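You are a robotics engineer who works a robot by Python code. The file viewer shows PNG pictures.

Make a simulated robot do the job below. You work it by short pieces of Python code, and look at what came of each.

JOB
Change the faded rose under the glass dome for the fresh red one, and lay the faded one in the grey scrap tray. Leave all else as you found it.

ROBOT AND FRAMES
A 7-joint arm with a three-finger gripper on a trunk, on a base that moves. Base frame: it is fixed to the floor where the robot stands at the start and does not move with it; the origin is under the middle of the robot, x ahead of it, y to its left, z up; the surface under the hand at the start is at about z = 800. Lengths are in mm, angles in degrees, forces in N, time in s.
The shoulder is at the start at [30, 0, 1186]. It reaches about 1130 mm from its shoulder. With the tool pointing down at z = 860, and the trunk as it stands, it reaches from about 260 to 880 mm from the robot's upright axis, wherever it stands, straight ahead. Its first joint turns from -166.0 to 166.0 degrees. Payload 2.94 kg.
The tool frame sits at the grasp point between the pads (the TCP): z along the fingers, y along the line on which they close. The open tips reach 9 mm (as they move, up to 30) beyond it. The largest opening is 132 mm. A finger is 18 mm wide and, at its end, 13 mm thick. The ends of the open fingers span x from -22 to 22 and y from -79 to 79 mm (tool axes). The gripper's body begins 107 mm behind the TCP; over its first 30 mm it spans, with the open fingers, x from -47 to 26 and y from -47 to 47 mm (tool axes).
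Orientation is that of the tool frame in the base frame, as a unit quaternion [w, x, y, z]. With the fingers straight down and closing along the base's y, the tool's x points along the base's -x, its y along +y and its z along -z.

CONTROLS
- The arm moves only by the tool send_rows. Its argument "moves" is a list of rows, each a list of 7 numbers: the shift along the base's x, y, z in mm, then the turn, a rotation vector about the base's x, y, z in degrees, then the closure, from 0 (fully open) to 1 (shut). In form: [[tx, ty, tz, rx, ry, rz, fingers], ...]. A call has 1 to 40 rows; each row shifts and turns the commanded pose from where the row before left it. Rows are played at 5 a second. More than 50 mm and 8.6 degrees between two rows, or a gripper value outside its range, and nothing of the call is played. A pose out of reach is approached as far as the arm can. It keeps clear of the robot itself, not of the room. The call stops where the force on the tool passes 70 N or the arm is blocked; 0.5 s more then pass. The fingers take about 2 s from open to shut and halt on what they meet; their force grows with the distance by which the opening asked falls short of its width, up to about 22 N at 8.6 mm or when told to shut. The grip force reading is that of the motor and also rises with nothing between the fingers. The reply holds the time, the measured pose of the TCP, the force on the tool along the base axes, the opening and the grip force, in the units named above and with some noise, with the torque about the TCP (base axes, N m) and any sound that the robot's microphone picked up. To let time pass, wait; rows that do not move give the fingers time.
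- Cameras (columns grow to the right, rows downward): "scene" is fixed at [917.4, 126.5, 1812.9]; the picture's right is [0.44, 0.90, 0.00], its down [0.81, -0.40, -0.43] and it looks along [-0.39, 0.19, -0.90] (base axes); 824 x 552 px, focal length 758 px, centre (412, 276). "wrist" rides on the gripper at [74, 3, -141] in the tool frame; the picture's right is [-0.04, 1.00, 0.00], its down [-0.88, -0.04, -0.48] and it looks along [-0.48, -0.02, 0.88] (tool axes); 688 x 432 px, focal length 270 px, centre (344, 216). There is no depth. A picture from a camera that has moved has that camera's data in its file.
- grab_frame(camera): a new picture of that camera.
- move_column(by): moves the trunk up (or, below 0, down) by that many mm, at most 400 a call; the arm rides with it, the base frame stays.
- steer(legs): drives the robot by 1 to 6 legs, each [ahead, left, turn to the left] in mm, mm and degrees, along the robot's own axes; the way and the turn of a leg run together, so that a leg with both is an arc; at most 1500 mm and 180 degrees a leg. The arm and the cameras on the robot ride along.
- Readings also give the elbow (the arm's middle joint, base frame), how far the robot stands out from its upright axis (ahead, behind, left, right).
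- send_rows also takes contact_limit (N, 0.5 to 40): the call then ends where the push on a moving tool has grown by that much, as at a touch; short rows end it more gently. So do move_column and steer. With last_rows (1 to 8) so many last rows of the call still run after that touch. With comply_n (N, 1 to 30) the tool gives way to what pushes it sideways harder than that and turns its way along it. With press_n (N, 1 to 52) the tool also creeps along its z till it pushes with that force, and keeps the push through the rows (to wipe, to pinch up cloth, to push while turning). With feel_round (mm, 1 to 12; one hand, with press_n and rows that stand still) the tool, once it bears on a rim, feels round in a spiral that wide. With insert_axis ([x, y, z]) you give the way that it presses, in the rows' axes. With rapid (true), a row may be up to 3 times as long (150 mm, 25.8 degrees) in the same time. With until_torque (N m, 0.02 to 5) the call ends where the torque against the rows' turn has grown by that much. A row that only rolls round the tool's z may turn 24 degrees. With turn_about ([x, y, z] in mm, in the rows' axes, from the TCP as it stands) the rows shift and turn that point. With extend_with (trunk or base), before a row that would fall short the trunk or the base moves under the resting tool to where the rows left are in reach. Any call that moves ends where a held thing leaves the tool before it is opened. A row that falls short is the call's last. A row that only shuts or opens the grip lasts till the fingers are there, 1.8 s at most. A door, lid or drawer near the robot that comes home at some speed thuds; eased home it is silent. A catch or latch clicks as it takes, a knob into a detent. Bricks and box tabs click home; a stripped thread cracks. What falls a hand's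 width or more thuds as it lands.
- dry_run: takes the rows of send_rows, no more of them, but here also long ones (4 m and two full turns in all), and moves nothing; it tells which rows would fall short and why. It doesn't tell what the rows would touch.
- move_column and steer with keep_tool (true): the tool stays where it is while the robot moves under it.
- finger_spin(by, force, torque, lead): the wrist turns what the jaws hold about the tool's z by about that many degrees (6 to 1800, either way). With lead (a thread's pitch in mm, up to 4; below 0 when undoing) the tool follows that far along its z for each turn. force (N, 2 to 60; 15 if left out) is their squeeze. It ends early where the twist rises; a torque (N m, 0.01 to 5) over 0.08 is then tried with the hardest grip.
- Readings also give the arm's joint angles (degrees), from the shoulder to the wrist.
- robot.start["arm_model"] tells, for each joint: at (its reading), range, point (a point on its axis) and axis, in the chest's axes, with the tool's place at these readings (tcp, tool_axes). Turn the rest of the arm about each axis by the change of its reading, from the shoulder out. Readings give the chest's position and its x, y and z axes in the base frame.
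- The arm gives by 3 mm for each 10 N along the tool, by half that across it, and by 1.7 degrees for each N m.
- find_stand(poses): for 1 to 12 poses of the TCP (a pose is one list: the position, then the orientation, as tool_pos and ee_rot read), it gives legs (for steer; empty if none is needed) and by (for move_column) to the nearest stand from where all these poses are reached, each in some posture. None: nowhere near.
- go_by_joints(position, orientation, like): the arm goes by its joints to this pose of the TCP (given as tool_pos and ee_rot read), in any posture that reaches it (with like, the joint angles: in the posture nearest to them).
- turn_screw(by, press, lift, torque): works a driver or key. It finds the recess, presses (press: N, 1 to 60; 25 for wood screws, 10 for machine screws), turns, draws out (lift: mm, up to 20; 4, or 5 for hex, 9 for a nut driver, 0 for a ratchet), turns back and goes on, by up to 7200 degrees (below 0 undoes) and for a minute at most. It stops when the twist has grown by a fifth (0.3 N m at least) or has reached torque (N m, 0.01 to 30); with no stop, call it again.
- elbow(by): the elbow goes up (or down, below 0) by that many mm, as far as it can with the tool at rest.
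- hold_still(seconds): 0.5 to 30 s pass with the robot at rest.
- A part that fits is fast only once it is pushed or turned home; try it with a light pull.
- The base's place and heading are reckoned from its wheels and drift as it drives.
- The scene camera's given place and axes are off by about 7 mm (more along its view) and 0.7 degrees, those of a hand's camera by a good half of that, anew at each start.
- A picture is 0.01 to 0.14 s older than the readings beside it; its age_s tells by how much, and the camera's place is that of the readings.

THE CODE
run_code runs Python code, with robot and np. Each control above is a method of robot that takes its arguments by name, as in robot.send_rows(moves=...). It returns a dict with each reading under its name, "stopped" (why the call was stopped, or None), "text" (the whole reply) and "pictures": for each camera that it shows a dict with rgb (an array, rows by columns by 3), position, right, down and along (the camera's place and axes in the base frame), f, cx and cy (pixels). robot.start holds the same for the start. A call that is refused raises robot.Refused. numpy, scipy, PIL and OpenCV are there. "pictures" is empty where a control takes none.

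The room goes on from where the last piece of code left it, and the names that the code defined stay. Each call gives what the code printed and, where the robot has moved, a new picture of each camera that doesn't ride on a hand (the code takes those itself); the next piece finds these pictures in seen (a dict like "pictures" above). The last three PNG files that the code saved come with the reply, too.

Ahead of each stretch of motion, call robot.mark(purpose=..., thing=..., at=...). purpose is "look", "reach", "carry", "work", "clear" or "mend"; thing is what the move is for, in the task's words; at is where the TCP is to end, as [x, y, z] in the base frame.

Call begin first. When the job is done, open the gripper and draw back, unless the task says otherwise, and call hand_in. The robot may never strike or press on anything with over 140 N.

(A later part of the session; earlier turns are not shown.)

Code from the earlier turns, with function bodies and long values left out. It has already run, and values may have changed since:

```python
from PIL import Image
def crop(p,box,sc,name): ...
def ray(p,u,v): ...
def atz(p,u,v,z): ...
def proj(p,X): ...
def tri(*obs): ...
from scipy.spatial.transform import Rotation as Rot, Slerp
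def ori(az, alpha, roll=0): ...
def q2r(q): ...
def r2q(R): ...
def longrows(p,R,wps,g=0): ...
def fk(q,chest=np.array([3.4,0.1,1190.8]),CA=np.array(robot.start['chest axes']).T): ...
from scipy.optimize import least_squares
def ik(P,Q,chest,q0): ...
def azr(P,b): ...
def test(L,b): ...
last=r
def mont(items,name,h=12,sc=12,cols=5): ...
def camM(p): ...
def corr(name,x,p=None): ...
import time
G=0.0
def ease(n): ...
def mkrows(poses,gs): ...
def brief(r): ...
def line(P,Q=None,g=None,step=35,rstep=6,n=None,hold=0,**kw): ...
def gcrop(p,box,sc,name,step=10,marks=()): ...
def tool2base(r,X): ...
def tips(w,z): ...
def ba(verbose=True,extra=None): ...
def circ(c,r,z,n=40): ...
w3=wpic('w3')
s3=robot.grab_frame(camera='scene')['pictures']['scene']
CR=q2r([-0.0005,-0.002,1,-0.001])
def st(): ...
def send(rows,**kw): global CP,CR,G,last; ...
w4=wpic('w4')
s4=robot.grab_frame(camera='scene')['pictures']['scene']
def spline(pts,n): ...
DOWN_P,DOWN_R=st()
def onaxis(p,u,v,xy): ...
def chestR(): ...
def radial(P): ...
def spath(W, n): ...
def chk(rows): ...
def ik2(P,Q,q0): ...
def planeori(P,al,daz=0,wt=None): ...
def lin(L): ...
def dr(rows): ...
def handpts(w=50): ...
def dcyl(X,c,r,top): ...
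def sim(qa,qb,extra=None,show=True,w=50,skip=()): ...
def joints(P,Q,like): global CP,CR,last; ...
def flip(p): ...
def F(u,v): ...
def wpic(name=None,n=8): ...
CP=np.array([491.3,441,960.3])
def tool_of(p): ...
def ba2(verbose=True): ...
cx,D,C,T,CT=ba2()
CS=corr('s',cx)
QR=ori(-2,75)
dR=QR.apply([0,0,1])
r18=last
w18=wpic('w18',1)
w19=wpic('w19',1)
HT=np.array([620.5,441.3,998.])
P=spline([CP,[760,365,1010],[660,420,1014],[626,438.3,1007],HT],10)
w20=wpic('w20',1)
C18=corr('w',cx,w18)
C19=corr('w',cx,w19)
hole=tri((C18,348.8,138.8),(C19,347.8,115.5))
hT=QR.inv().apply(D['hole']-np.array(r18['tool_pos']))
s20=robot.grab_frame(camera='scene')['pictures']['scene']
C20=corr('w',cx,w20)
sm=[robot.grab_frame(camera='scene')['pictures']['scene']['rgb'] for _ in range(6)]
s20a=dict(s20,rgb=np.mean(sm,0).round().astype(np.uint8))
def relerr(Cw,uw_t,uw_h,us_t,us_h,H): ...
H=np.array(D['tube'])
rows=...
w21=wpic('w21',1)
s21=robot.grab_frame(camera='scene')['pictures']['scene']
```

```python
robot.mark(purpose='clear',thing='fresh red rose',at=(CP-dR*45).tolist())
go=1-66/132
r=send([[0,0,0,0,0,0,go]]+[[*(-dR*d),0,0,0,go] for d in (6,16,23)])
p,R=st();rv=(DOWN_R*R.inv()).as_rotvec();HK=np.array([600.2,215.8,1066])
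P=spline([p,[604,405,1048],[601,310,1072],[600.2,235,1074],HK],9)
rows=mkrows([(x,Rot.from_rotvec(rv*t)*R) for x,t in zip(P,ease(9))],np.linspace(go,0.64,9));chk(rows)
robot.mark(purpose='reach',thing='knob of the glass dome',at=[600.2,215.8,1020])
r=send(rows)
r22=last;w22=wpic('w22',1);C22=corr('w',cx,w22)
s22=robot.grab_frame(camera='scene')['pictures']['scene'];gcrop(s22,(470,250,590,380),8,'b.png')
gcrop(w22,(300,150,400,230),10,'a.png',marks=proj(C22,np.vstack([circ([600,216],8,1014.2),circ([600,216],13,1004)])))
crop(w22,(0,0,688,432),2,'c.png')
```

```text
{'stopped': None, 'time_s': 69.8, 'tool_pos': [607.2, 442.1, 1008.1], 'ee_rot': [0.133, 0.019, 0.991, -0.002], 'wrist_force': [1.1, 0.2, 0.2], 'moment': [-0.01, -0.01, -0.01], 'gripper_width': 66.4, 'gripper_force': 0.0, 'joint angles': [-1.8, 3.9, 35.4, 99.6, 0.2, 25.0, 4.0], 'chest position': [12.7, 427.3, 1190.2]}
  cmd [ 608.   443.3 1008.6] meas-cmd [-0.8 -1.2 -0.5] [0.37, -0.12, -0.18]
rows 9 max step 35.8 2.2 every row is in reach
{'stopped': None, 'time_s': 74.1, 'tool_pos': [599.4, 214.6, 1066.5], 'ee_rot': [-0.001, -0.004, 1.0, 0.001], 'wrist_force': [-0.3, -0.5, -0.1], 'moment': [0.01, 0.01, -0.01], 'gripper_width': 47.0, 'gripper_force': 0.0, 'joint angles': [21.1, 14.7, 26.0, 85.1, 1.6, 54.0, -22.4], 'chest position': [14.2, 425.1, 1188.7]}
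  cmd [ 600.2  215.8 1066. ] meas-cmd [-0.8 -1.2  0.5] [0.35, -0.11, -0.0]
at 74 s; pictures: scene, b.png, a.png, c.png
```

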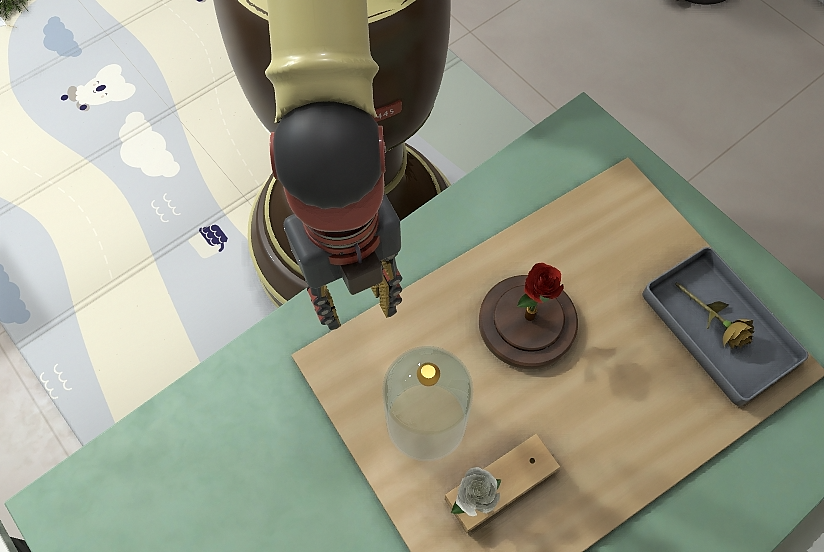

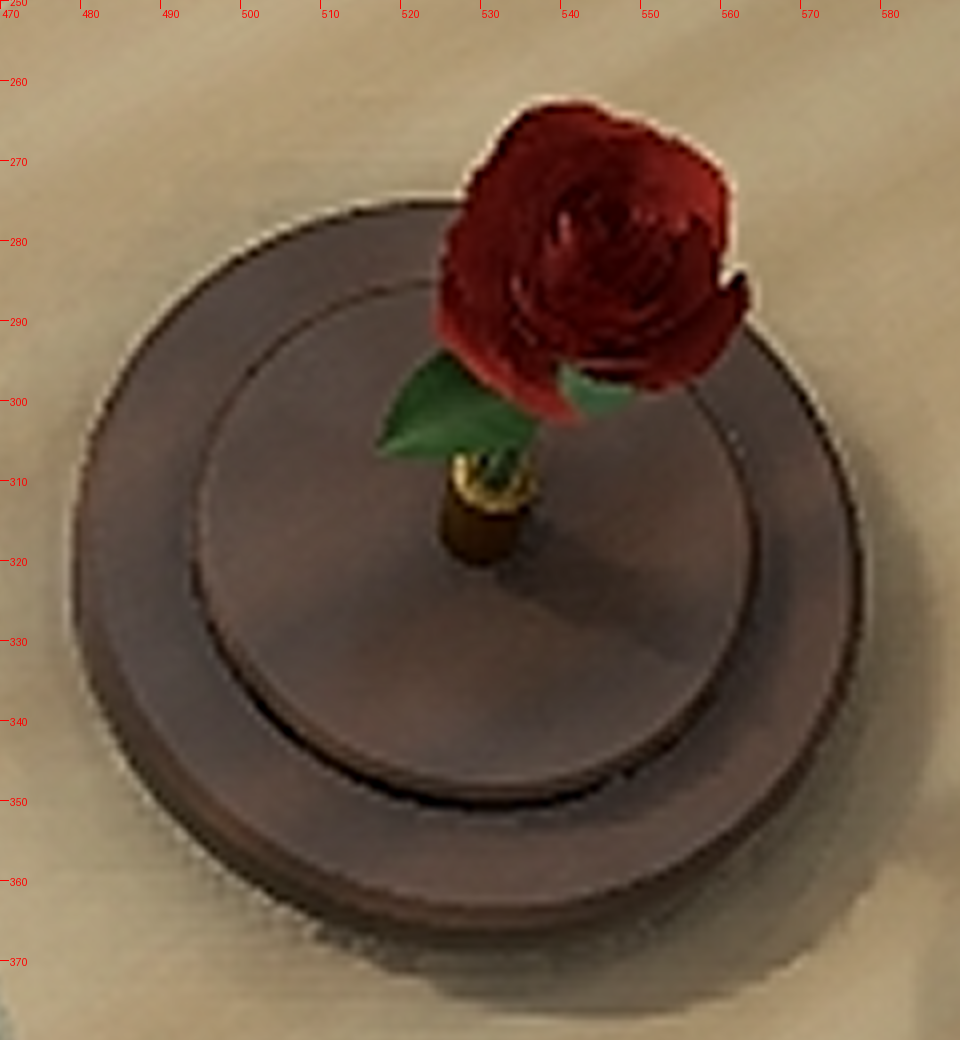

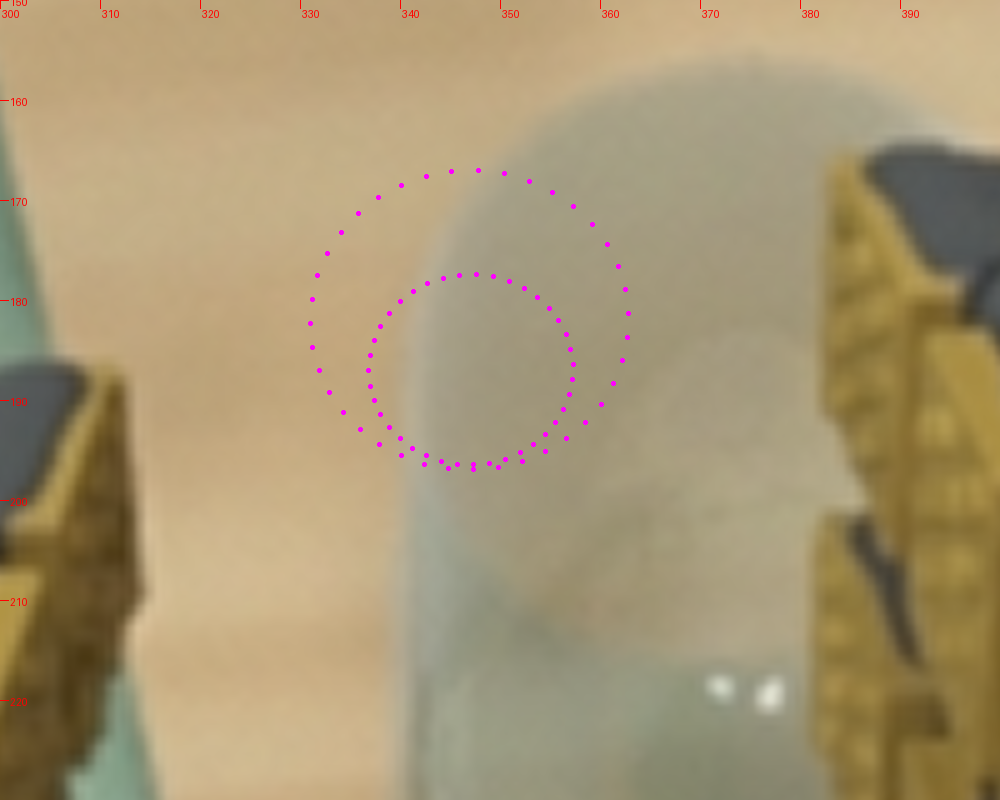

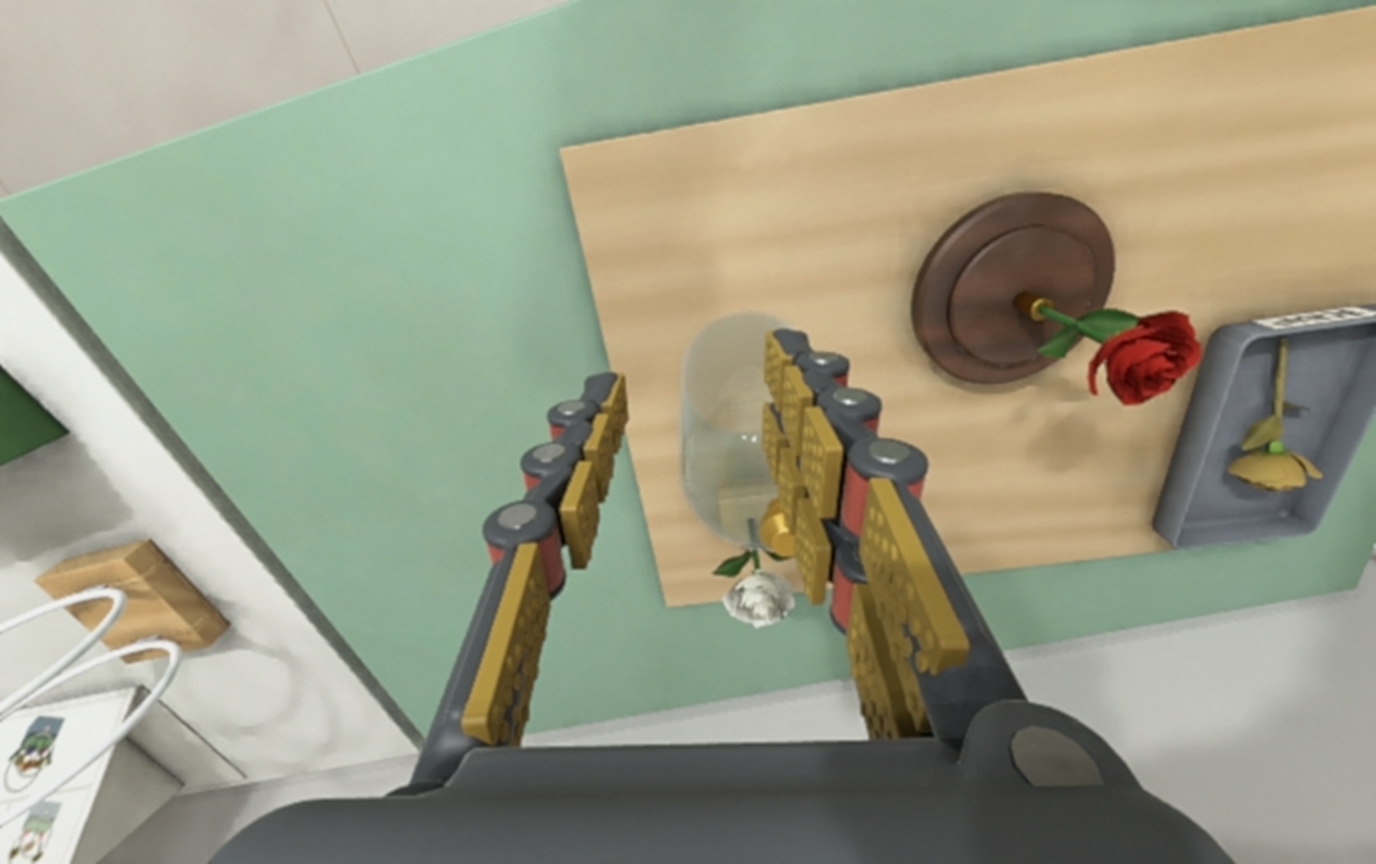

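```python
print(last['text'])
sa=robot.grab_frame(camera='scene');print(sa['text'][:300]);sa=sa['pictures']['scene']
time.sleep(1.0)
sb=robot.grab_frame(camera='scene')['pictures']['scene']
gcrop(s22,(370,330,490,470),7,'a.png');gcrop(sb,(370,330,490,470),7,'b.png')
wb=wpic('w23',1);gcrop(wb,(330,145,430,320),6,'c.png')
for z in (1014,): print(atz(CS,428,371,z))
```

```text
time_s: 74.1
tool_pos: [599.4, 214.6, 1066.5]
ee_rot: [-0.001, -0.004, 1.0, 0.001]
wrist_force: [-0.3, -0.5, -0.1]
moment: [0.01, 0.01, -0.01]
gripper_width: 47.0
gripper_force: 0.0
joint angles: [21.1, 14.7, 26.0, 85.1, 1.6, 54.0, -22.4]
elbow: [246.9, 324.5, 1544.4]
joints allow a turn about the tool's z of: [190.0, -150.0]
trunk travel left (down, up): [-250.0, 290.0]
robot x, y, heading: [0.6, 403.5, -0.1]
stands out: [665.0, 269.0, 335.0, 269.0]
chest position: [14.2, 425.1, 1188.7]
chest axes: [[0.9999, 0.0006, -0.0145], [-0.0009, 0.9999, -0.0165], [0.0145, 0.0165, 0.9998]]
taken
[ 684.6  257.9 1014. ]
at 74 s; pictures: a.png, b.png, c.png
```

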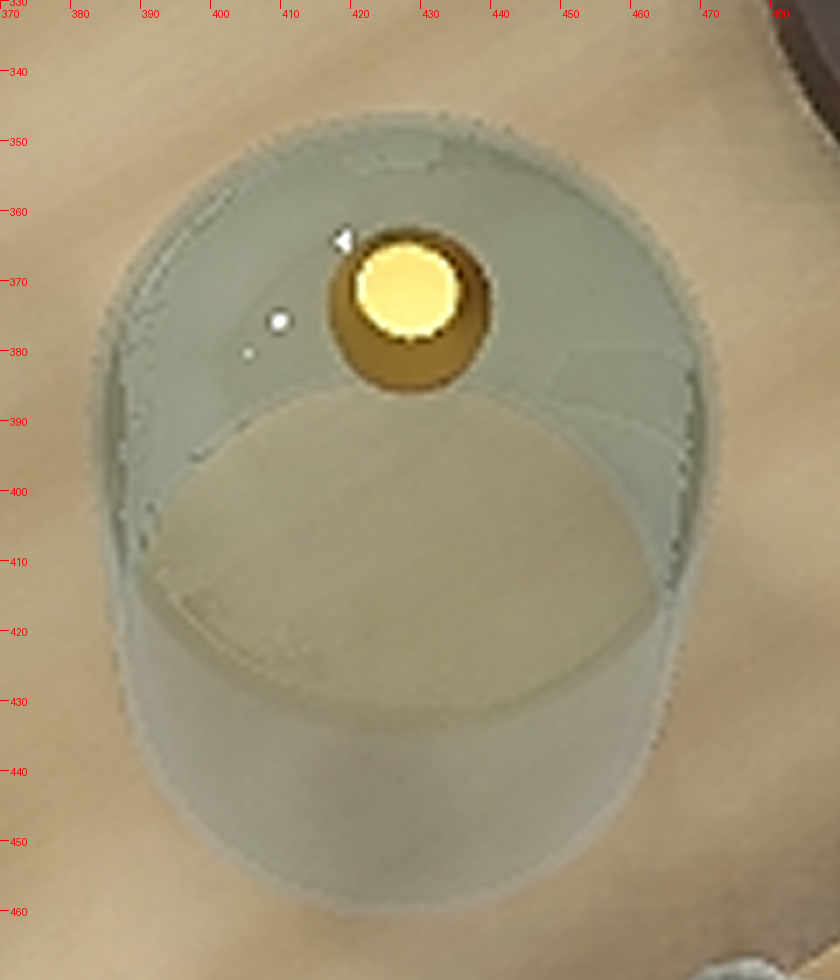

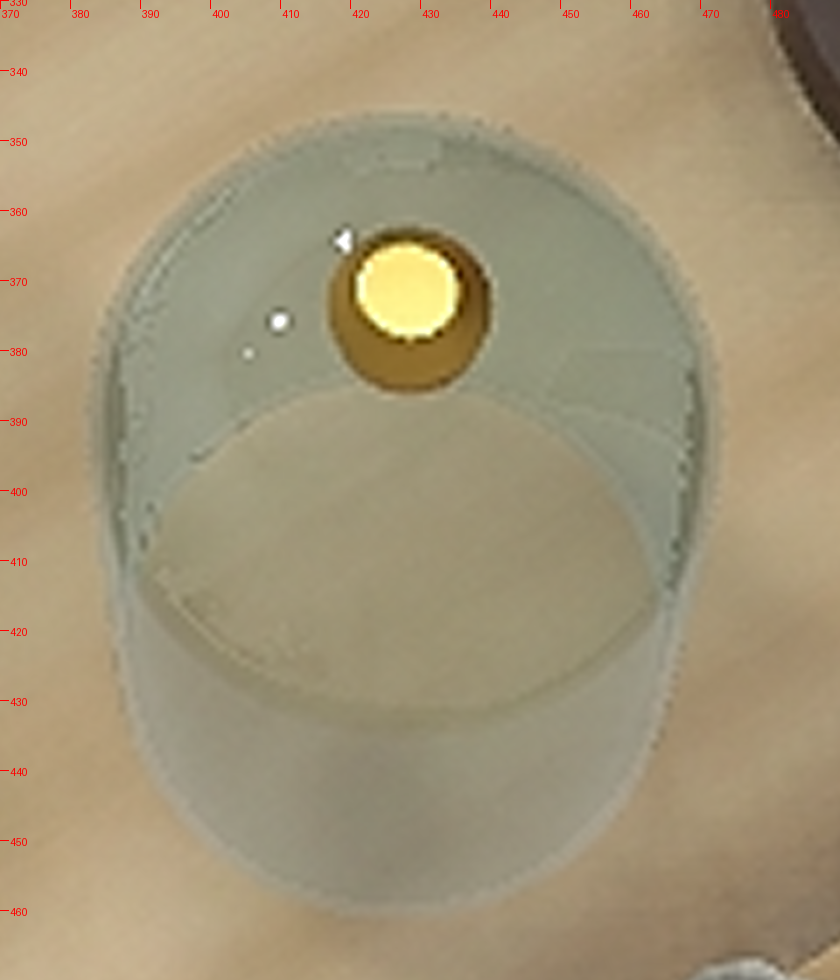

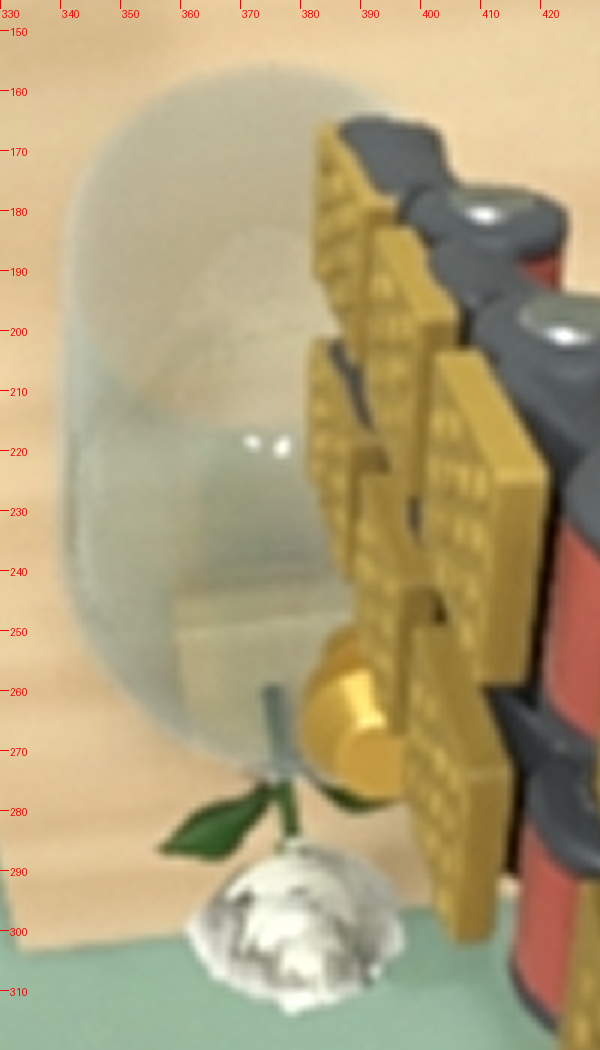

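```python
print(tri((CS,428.1,371.3),(C22,394.5,272)),atz(CS,428.1,371.3,1014.3),'old place',proj(CS,[600,216,1014.3]))
K2=atz(CS,428.1,371.3,1014.3)
robot.mark(purpose='reach',thing='knob of the glass dome',at=[float(K2[0]),float(K2[1]),1020])
r=line([K2[0]+0.5,K2[1]+0.5,1060],ori(0,90),g=0.64,n=5)
r24=last;w24=wpic('w24',1);C24=corr('w',cx,w24)
gcrop(w24,(300,150,400,230),10,'a.png',marks=proj(C24,np.vstack([circ(K2,8,1014.3),circ(K2,13,1004)])))
```

```text
(array([ 685.4,  257.6, 1015.3]), [0.0, 0.0]) [ 685.1  257.8 1014.3] old place [360.4 321.3]
{'stopped': None, 'time_s': 75.6, 'tool_pos': [683.5, 259.0, 1060.4], 'ee_rot': [-0.003, 0.002, 1.0, 0.004], 'wrist_force': [0.1, 0.6, 0.4], 'moment': [0.03, 0.01, 0.0], 'gripper_width': 47.0, 'gripper_force': 0.1, 'joint angles': [15.1, 24.8, 22.5, 73.9, 1.8, 58.7, -15.7], 'chest position': [15.5, 424.8, 1189.2]}
  cmd [ 685.6  258.3 1060. ] meas-cmd [-2.1  0.7  0.4] [0.46, 0.34, -0.23]
at 76 s; pictures: scene, a.png
```

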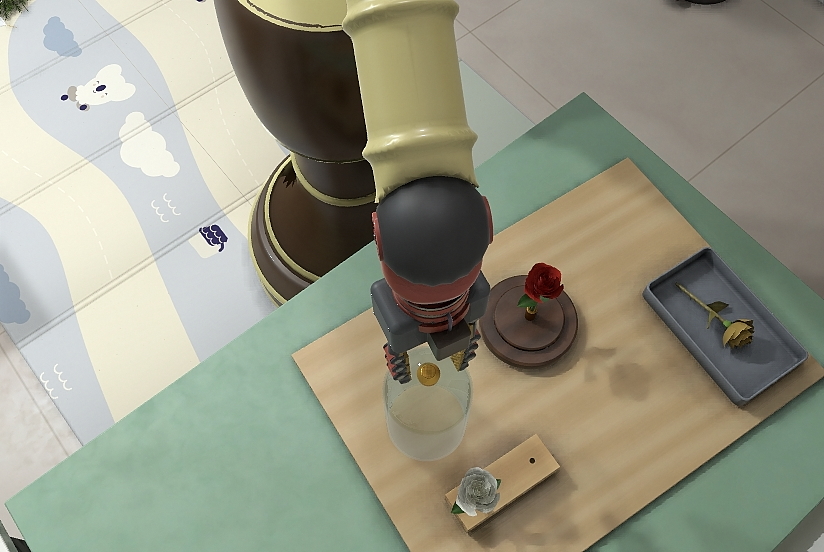

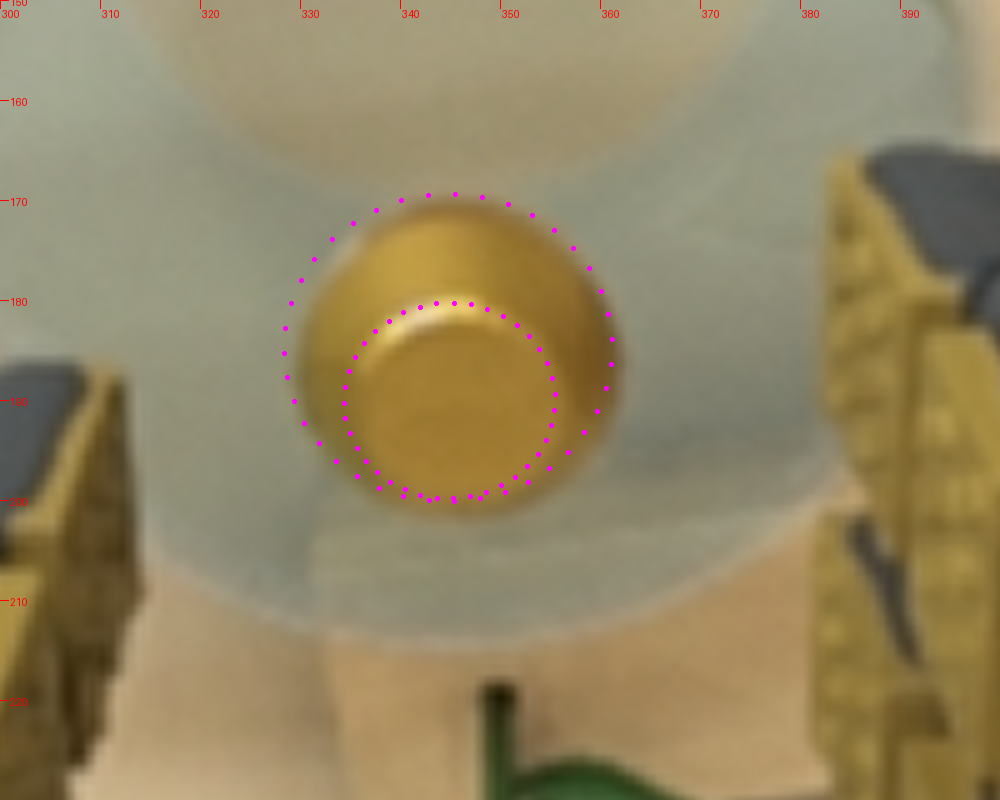

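```python
kt=atz(CT,346.2,191.2,46);print('knob in tool',kt,' first grip:',atz(CT,348.3,210.3,6))
CR=Rot.from_rotvec(np.radians([0.39,0.04,-0.14]))*CR
CP=np.array([684.3,258.3,1060.3])
tgt=CP+CR.apply([kt[0],kt[1],0]);tgt[2]=1020.3;print(tgt)
r=line(tgt,ori(0,90),g=0.68,n=4)
r=send([[0,0,0,0,0,0,0.9]]*4)
r25=last;w25=wpic('w25',1);gcrop(w25,(240,60,460,300),4.5,'a.png',step=20)
```

```text
knob in tool [-2.  -0.8 46. ]  first grip: [2.2 0.4 6. ]
[ 686.3  257.5 1020.3]
{'stopped': None, 'time_s': 76.8, 'tool_pos': [686.6, 257.1, 1017.7], 'ee_rot': [-0.002, 0.001, 1.0, 0.001], 'wrist_force': [0.3, 0.5, -0.5], 'moment': [0.0, 0.02, 0.02], 'gripper_width': 42.4, 'gripper_force': 0.0, 'joint angles': [14.9, 26.9, 24.1, 73.9, 1.5, 54.7, -15.6], 'chest position': [15.7, 424.6, 1189.2]}
  cmd [ 686.3  257.5 1020.3] meas-cmd [ 0.3 -0.4 -2.6] [0.11, 0.23, -0.11]
{'stopped': None, 'time_s': 78.6, 'tool_pos': [686.5, 257.0, 1018.2], 'ee_rot': [-0.002, 0.002, 1.0, 0.0], 'wrist_force': [0.5, 0.1, 0.1], 'moment': [-0.03, 0.02, -0.03], 'gripper_width': 24.5, 'gripper_force': 21.3, 'joint angles': [14.9, 26.9, 24.1, 73.9, 1.3, 54.7, -15.5], 'chest position': [15.5, 424.9, 1189.2]}
  > mean force: [0.11, 0.59, 0.12]
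  cmd [ 686.3  257.5 1020.3] meas-cmd [ 0.2 -0.5 -2.1] [0.0, 0.23, -0.23]
at 79 s; pictures: scene, a.png
```

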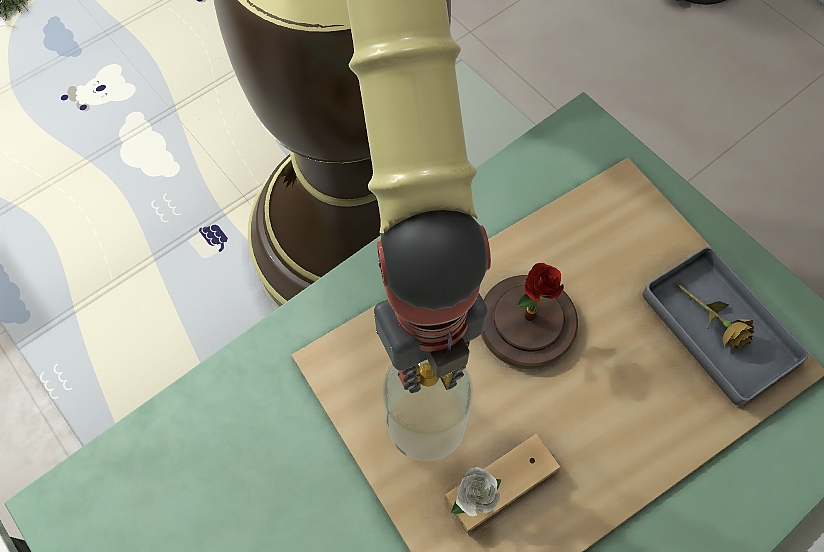

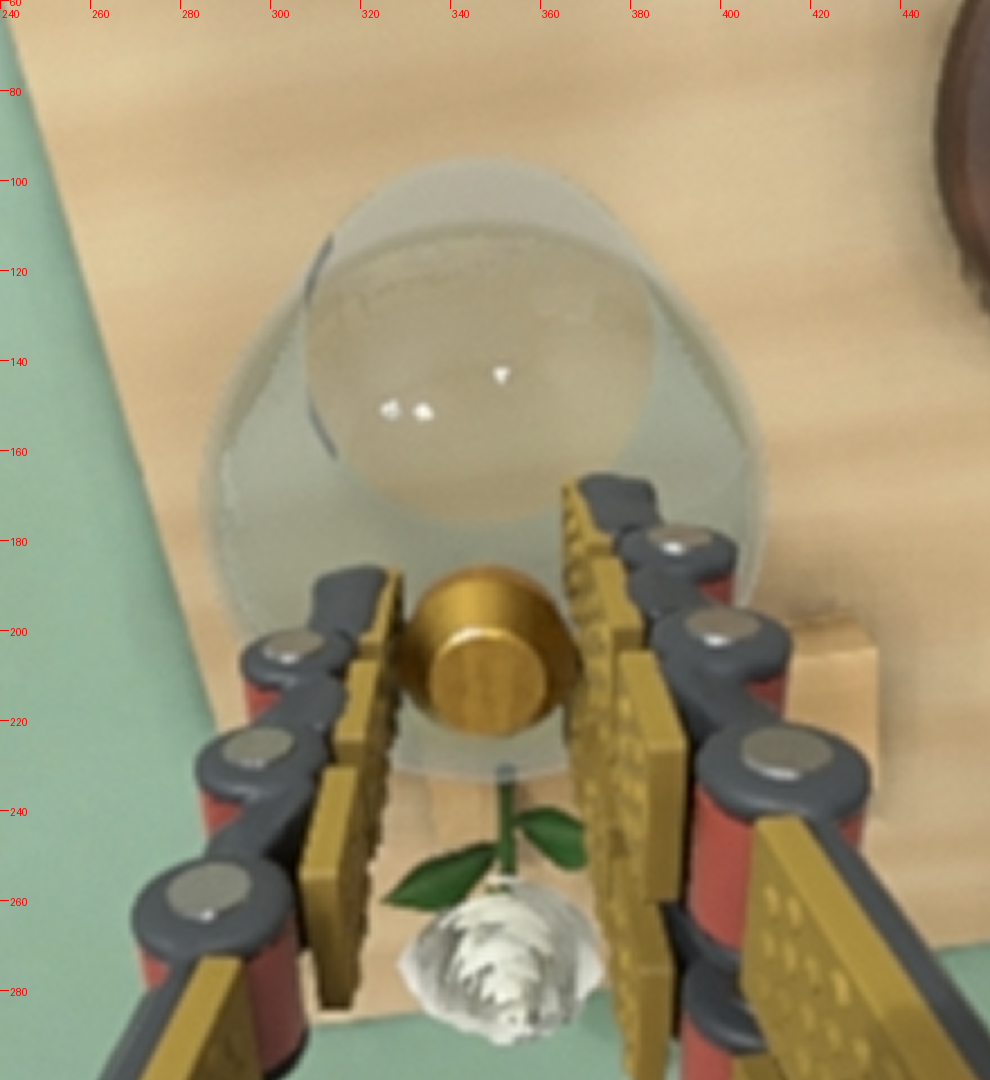

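```python
CP=np.array([686.5,257.2,1018.3]);CR=Rot.from_rotvec(np.radians([0.05,0.2,-0.15]))*CR
robot.mark(purpose='carry',thing='glass dome',at=[624,446,1038])
p,R=st();Q=ori(0,90);rv=(Q*R.inv()).as_rotvec()
P=spline([p,p+[0,0,30],[680,272,1130],[662,325,1196],[640,395,1212],[624,446,1208.5]],18)
rows=mkrows([(x,Rot.from_rotvec(rv*t)*R) for x,t in zip(P,ease(18))],[0.9]*18);chk(rows)
print([(round(np.hypot(*(x[:2]-[624,448]))),round(x[2]-212)) for x in P])
r=send(rows+[[0,0,0,0,0,0,0.9]])
r26=last;w26=wpic('w26',1)
gcrop(w26,(280,60,410,200),7,'a.png');gcrop(w4,(280,60,410,200),7,'b.png')
s26=robot.grab_frame(camera='scene')['pictures']['scene']
A=np.hstack([s26['rgb'][140:380,470:640],s4['rgb'][140:380,470:640]]);Image.fromarray(A).resize((A.shape[1]*4,A.shape[0]*4),Image.LANCZOS).save('c.png')
```

```text
rows 18 max step 24.9 0.0 every row is in reach
[(201, 817), (201, 830), (200, 846), (199, 864), (195, 884), (189, 904), (183, 923), (172, 943), (156, 963), (139, 978), (121, 987), (100, 994), (79, 998), (59, 1000), (41, 1000), (26, 999), (13, 998), (2, 996)]
{'stopped': None, 'time_s': 83.1, 'tool_pos': [625.9, 445.9, 1210.4], 'ee_rot': [0.001, -0.002, 1.0, -0.002], 'wrist_force': [-0.8, 0.4, -4.6], 'moment': [0.0, 0.01, 0.01], 'gripper_width': 24.5, 'gripper_force': 21.9, 'joint angles': [-1.3, 8.5, 19.2, 82.4, 1.0, 69.0, 0.8], 'chest position': [15.2, 427.5, 1188.1]}
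  cmd [ 624.   446.  1208.5] meas-cmd [ 1.9 -0.1  1.9] [-0.23, -0.11, 0.23]
at 83 s; pictures: scene, a.png, b.png, c.png
```

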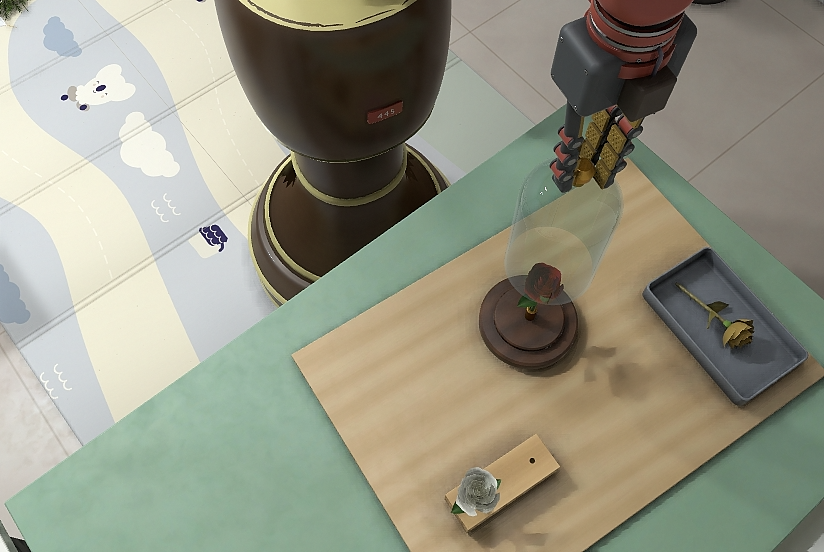

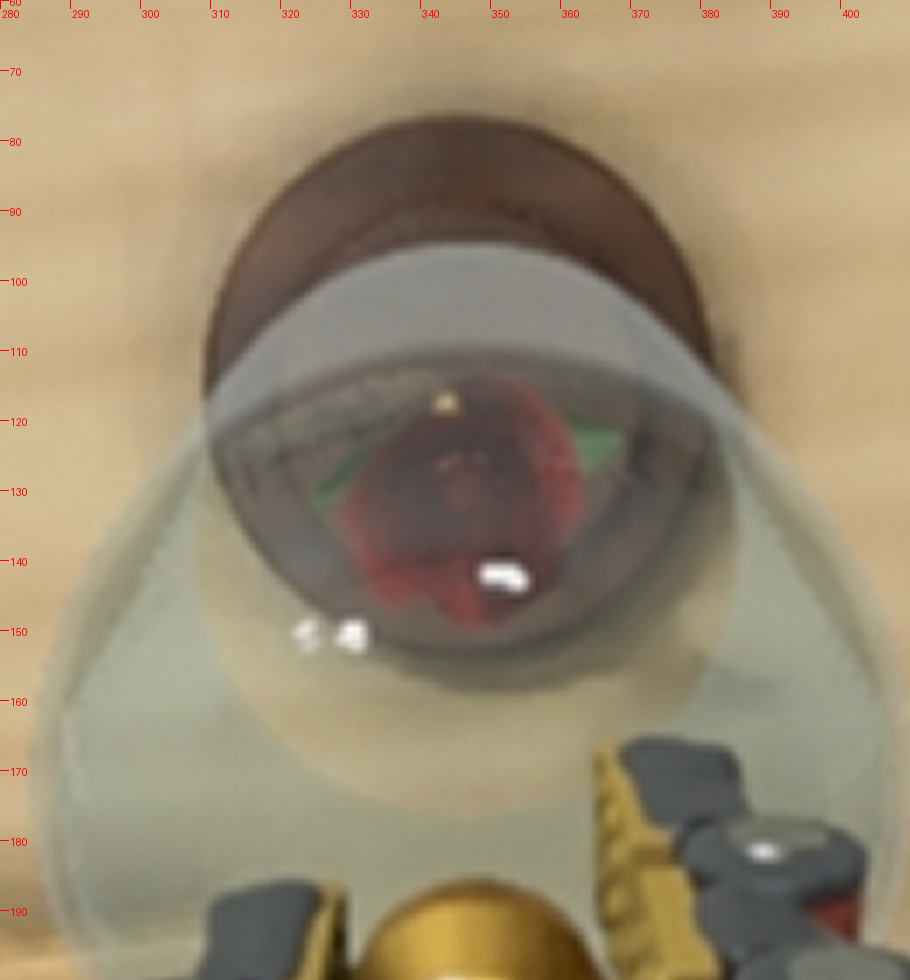

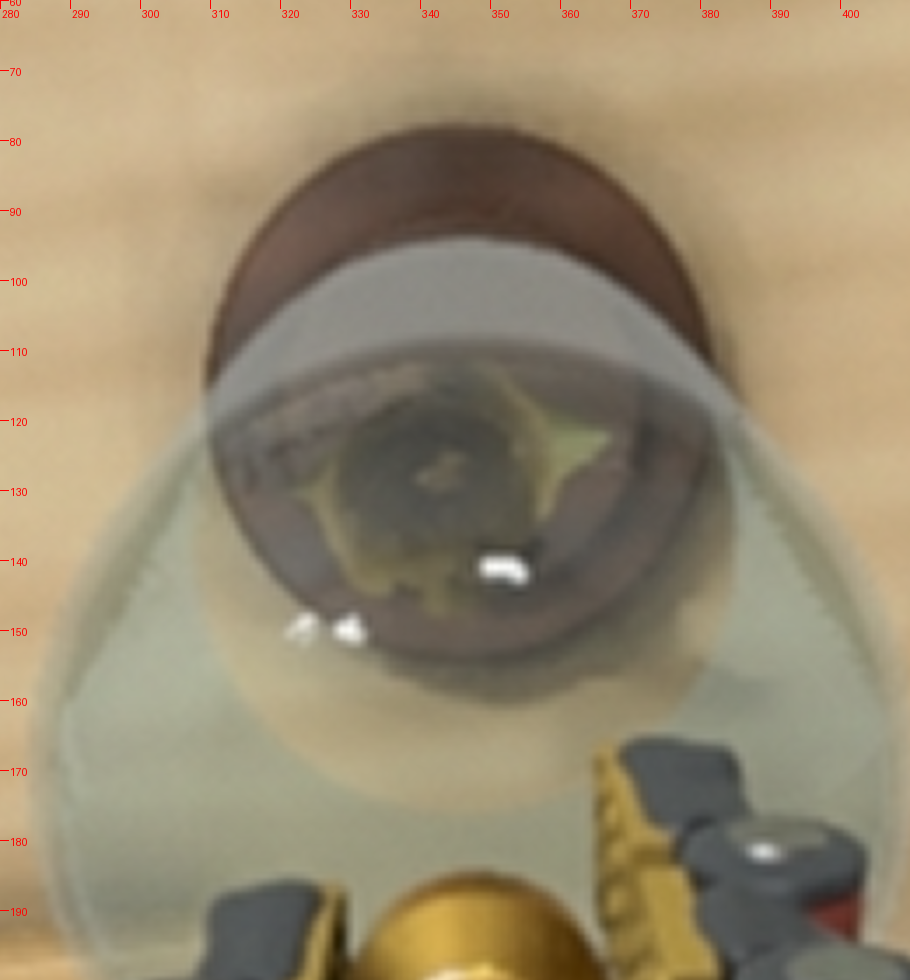

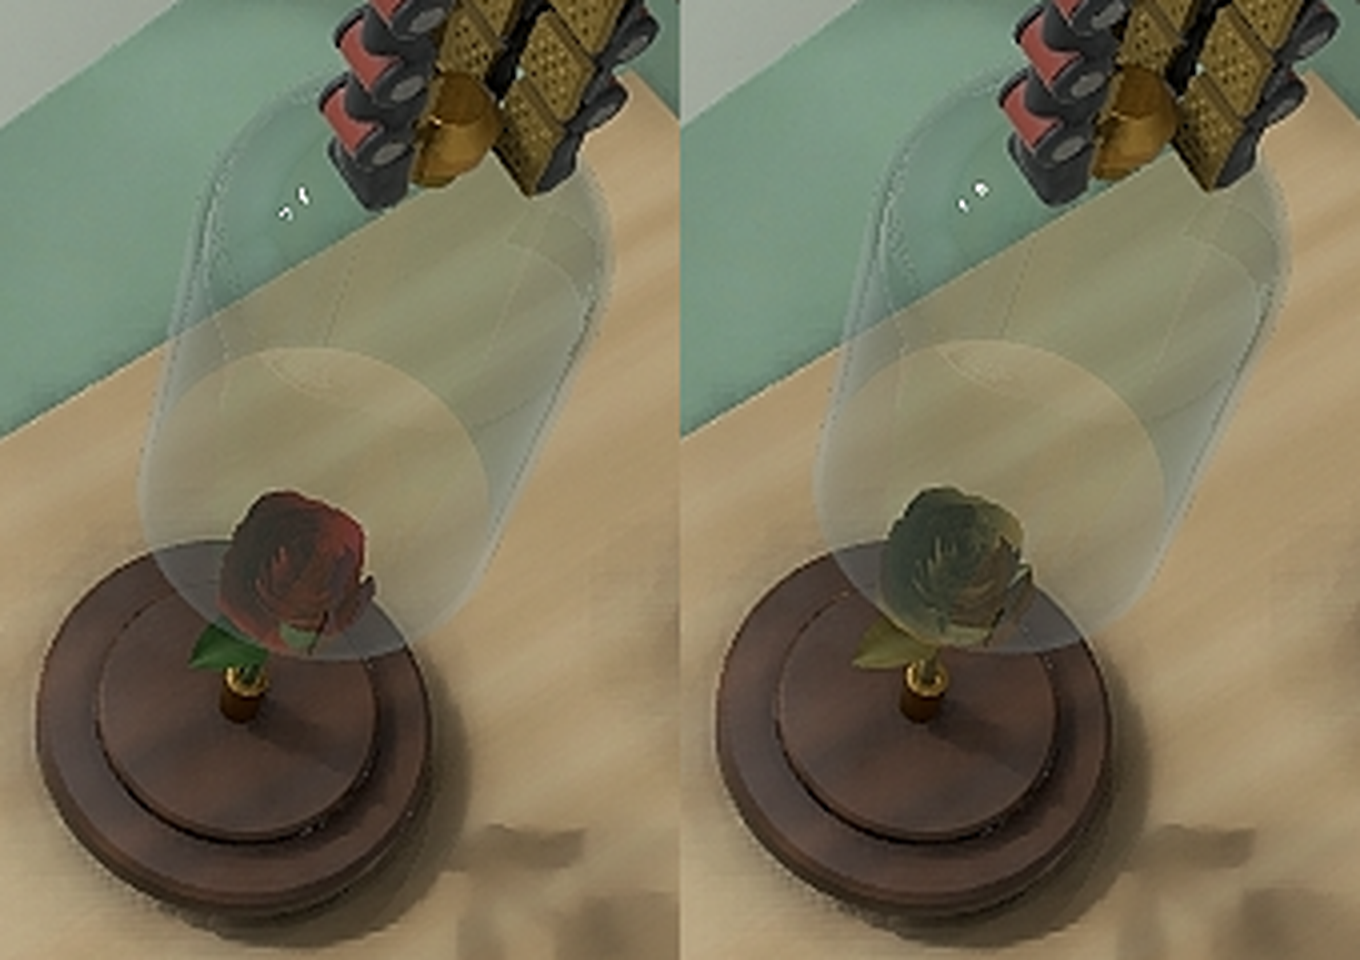

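```python
robot.mark(purpose='carry',thing='glass dome',at=[621.4,445.6,1038])
rows=[[-1.6,-0.25,-8,0,0,0,0.9],[-1,-0.15,-13,0,0,0,0.9]]+[[0,0,-d,0,0,0,0.9] for d in (17,20,21,21,20,16,11,6)]
r=send(rows)
r27=last;w27=wpic('w27',1)
gcrop(w27,(280,60,410,200),7,'a.png');gcrop(w3,(280,60,410,200),7,'b.png')
s27=robot.grab_frame(camera='scene')['pictures']['scene']
A=np.hstack([s27['rgb'][265:375,472:588],s3['rgb'][265:375,472:588]]);Image.fromarray(A).resize((A.shape[1]*6,A.shape[0]*6),Image.LANCZOS).save('c.png')
```

```text
{'stopped': None, 'time_s': 85.5, 'tool_pos': [620.7, 446.6, 1057.5], 'ee_rot': [0.001, -0.002, 1.0, -0.002], 'wrist_force': [0.2, -0.1, -3.5], 'moment': [0.02, -0.01, -0.01], 'gripper_width': 24.5, 'gripper_force': 21.8, 'joint angles': [-1.6, 12.3, 27.5, 87.8, 1.2, 51.5, 0.7], 'chest position': [15.5, 427.5, 1188.1]}
  cmd [ 621.4  445.6 1055.5] meas-cmd [-0.7  1.   2. ] [-0.23, -0.11, 0.23]
at 86 s; pictures: scene, a.png, b.png, c.png
```

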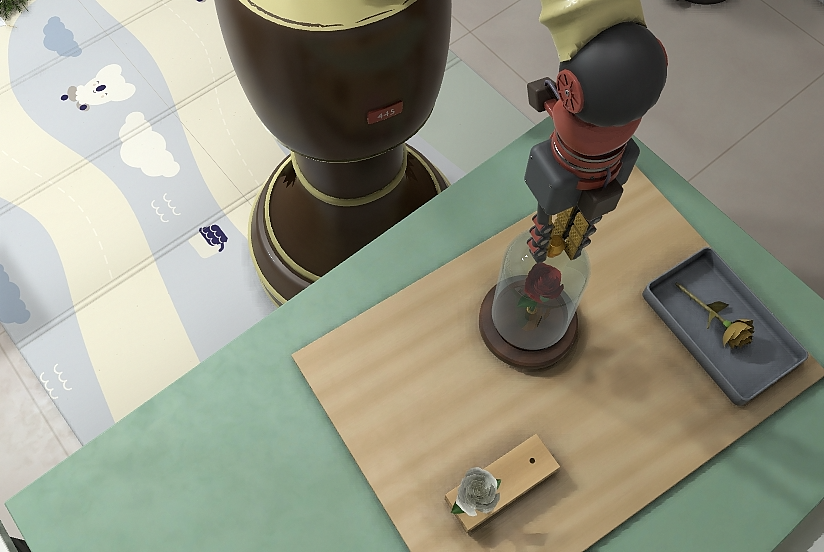

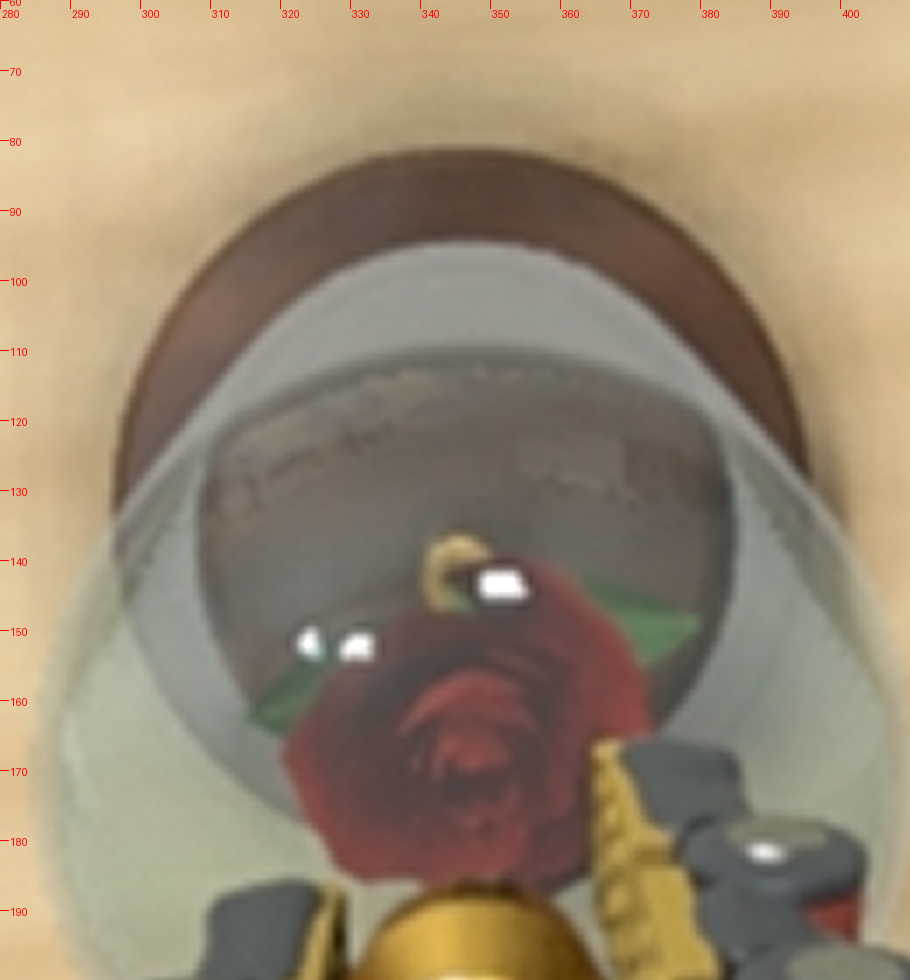

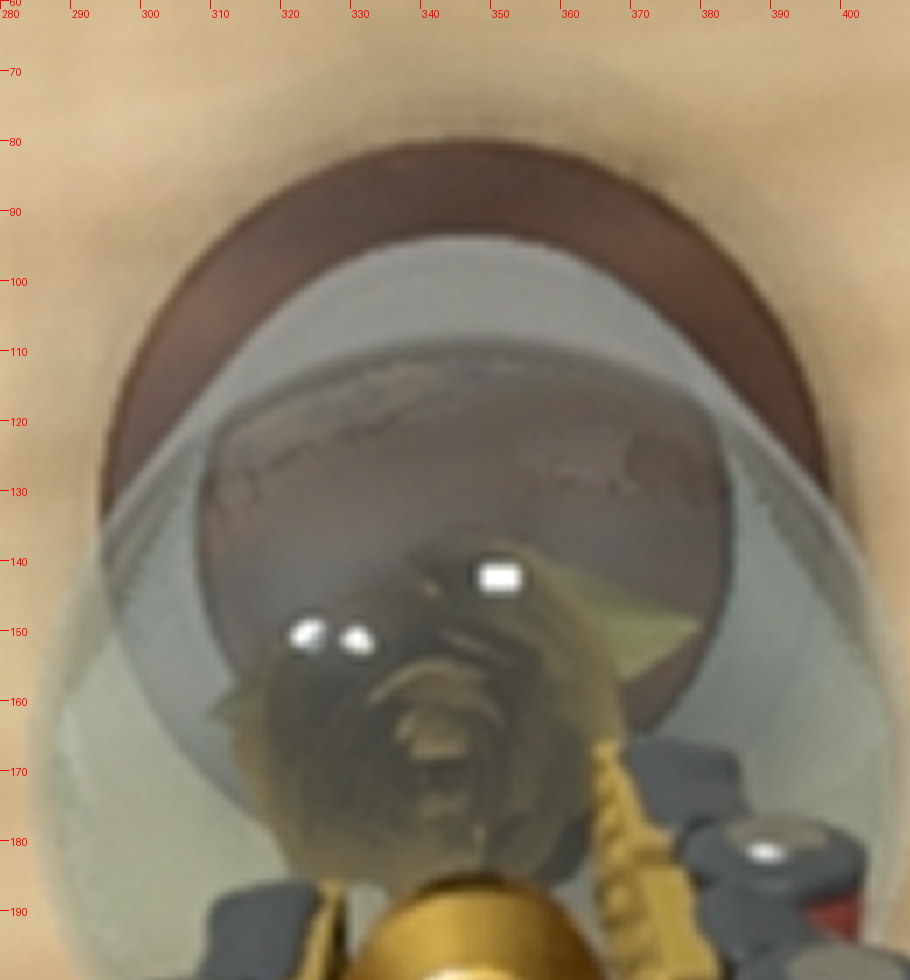

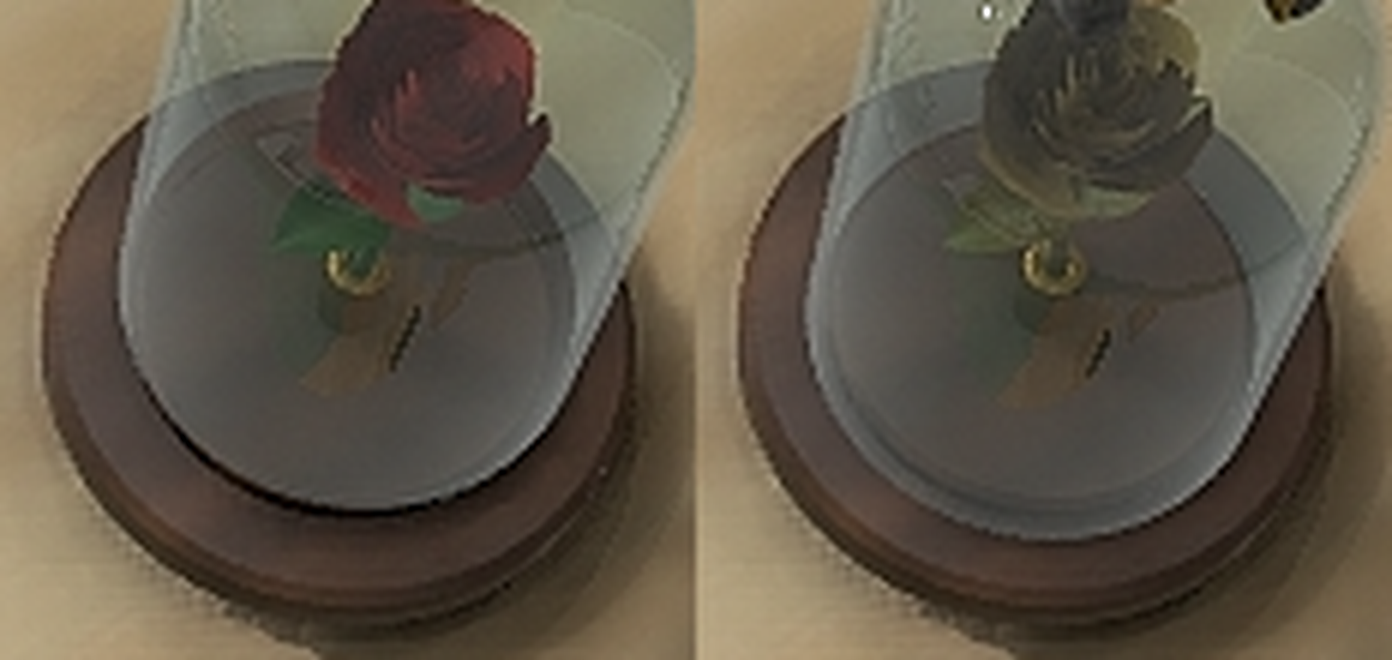

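```python
rows=[[0.6,-0.5,-2.5,0,0,0,0.9],[0.4,-0.4,-2.5,0,0,0,0.9]]+[[0,0,-2.5,0,0,0,0.9]]*4+[[0,0,-1.2,0,0,0,0.9]]*6
r=send(rows,contact_limit=3)
r28=last;w28=wpic('w28',1)
gcrop(w28,(280,60,410,200),7,'a.png')
s28=robot.grab_frame(camera='scene')['pictures']['scene']
A=np.hstack([s28['rgb'][265:375,472:588],s3['rgb'][265:375,472:588]]);Image.fromarray(A).resize((A.shape[1]*6,A.shape[0]*6),Image.LANCZOS).save('c.png')
```

```text
{'stopped': "stopped in row 10: the force on the tool changed by as much as was asked; the commanded pose now lies on the row's line, as far along as the tool got", 'time_s': 88.1, 'tool_pos': [622.6, 444.6, 1039.6], 'ee_rot': [0.001, -0.002, 1.0, -0.002], 'wrist_force': [-0.4, -0.8, -3.9], 'moment': [-0.05, -0.03, -0.01], 'gripper_width': 24.5, 'gripper_force': 22.1, 'joint angles': [-1.6, 13.2, 28.3, 87.8, 1.2, 49.6, 0.6], 'chest position': [15.4, 427.4, 1188.1]}
  cmd [ 622.6  444.6 1039.6] meas-cmd [0. 0. 0.] [0.0, 0.0, 0.0]
at 88 s; pictures: scene, a.png, c.png
```

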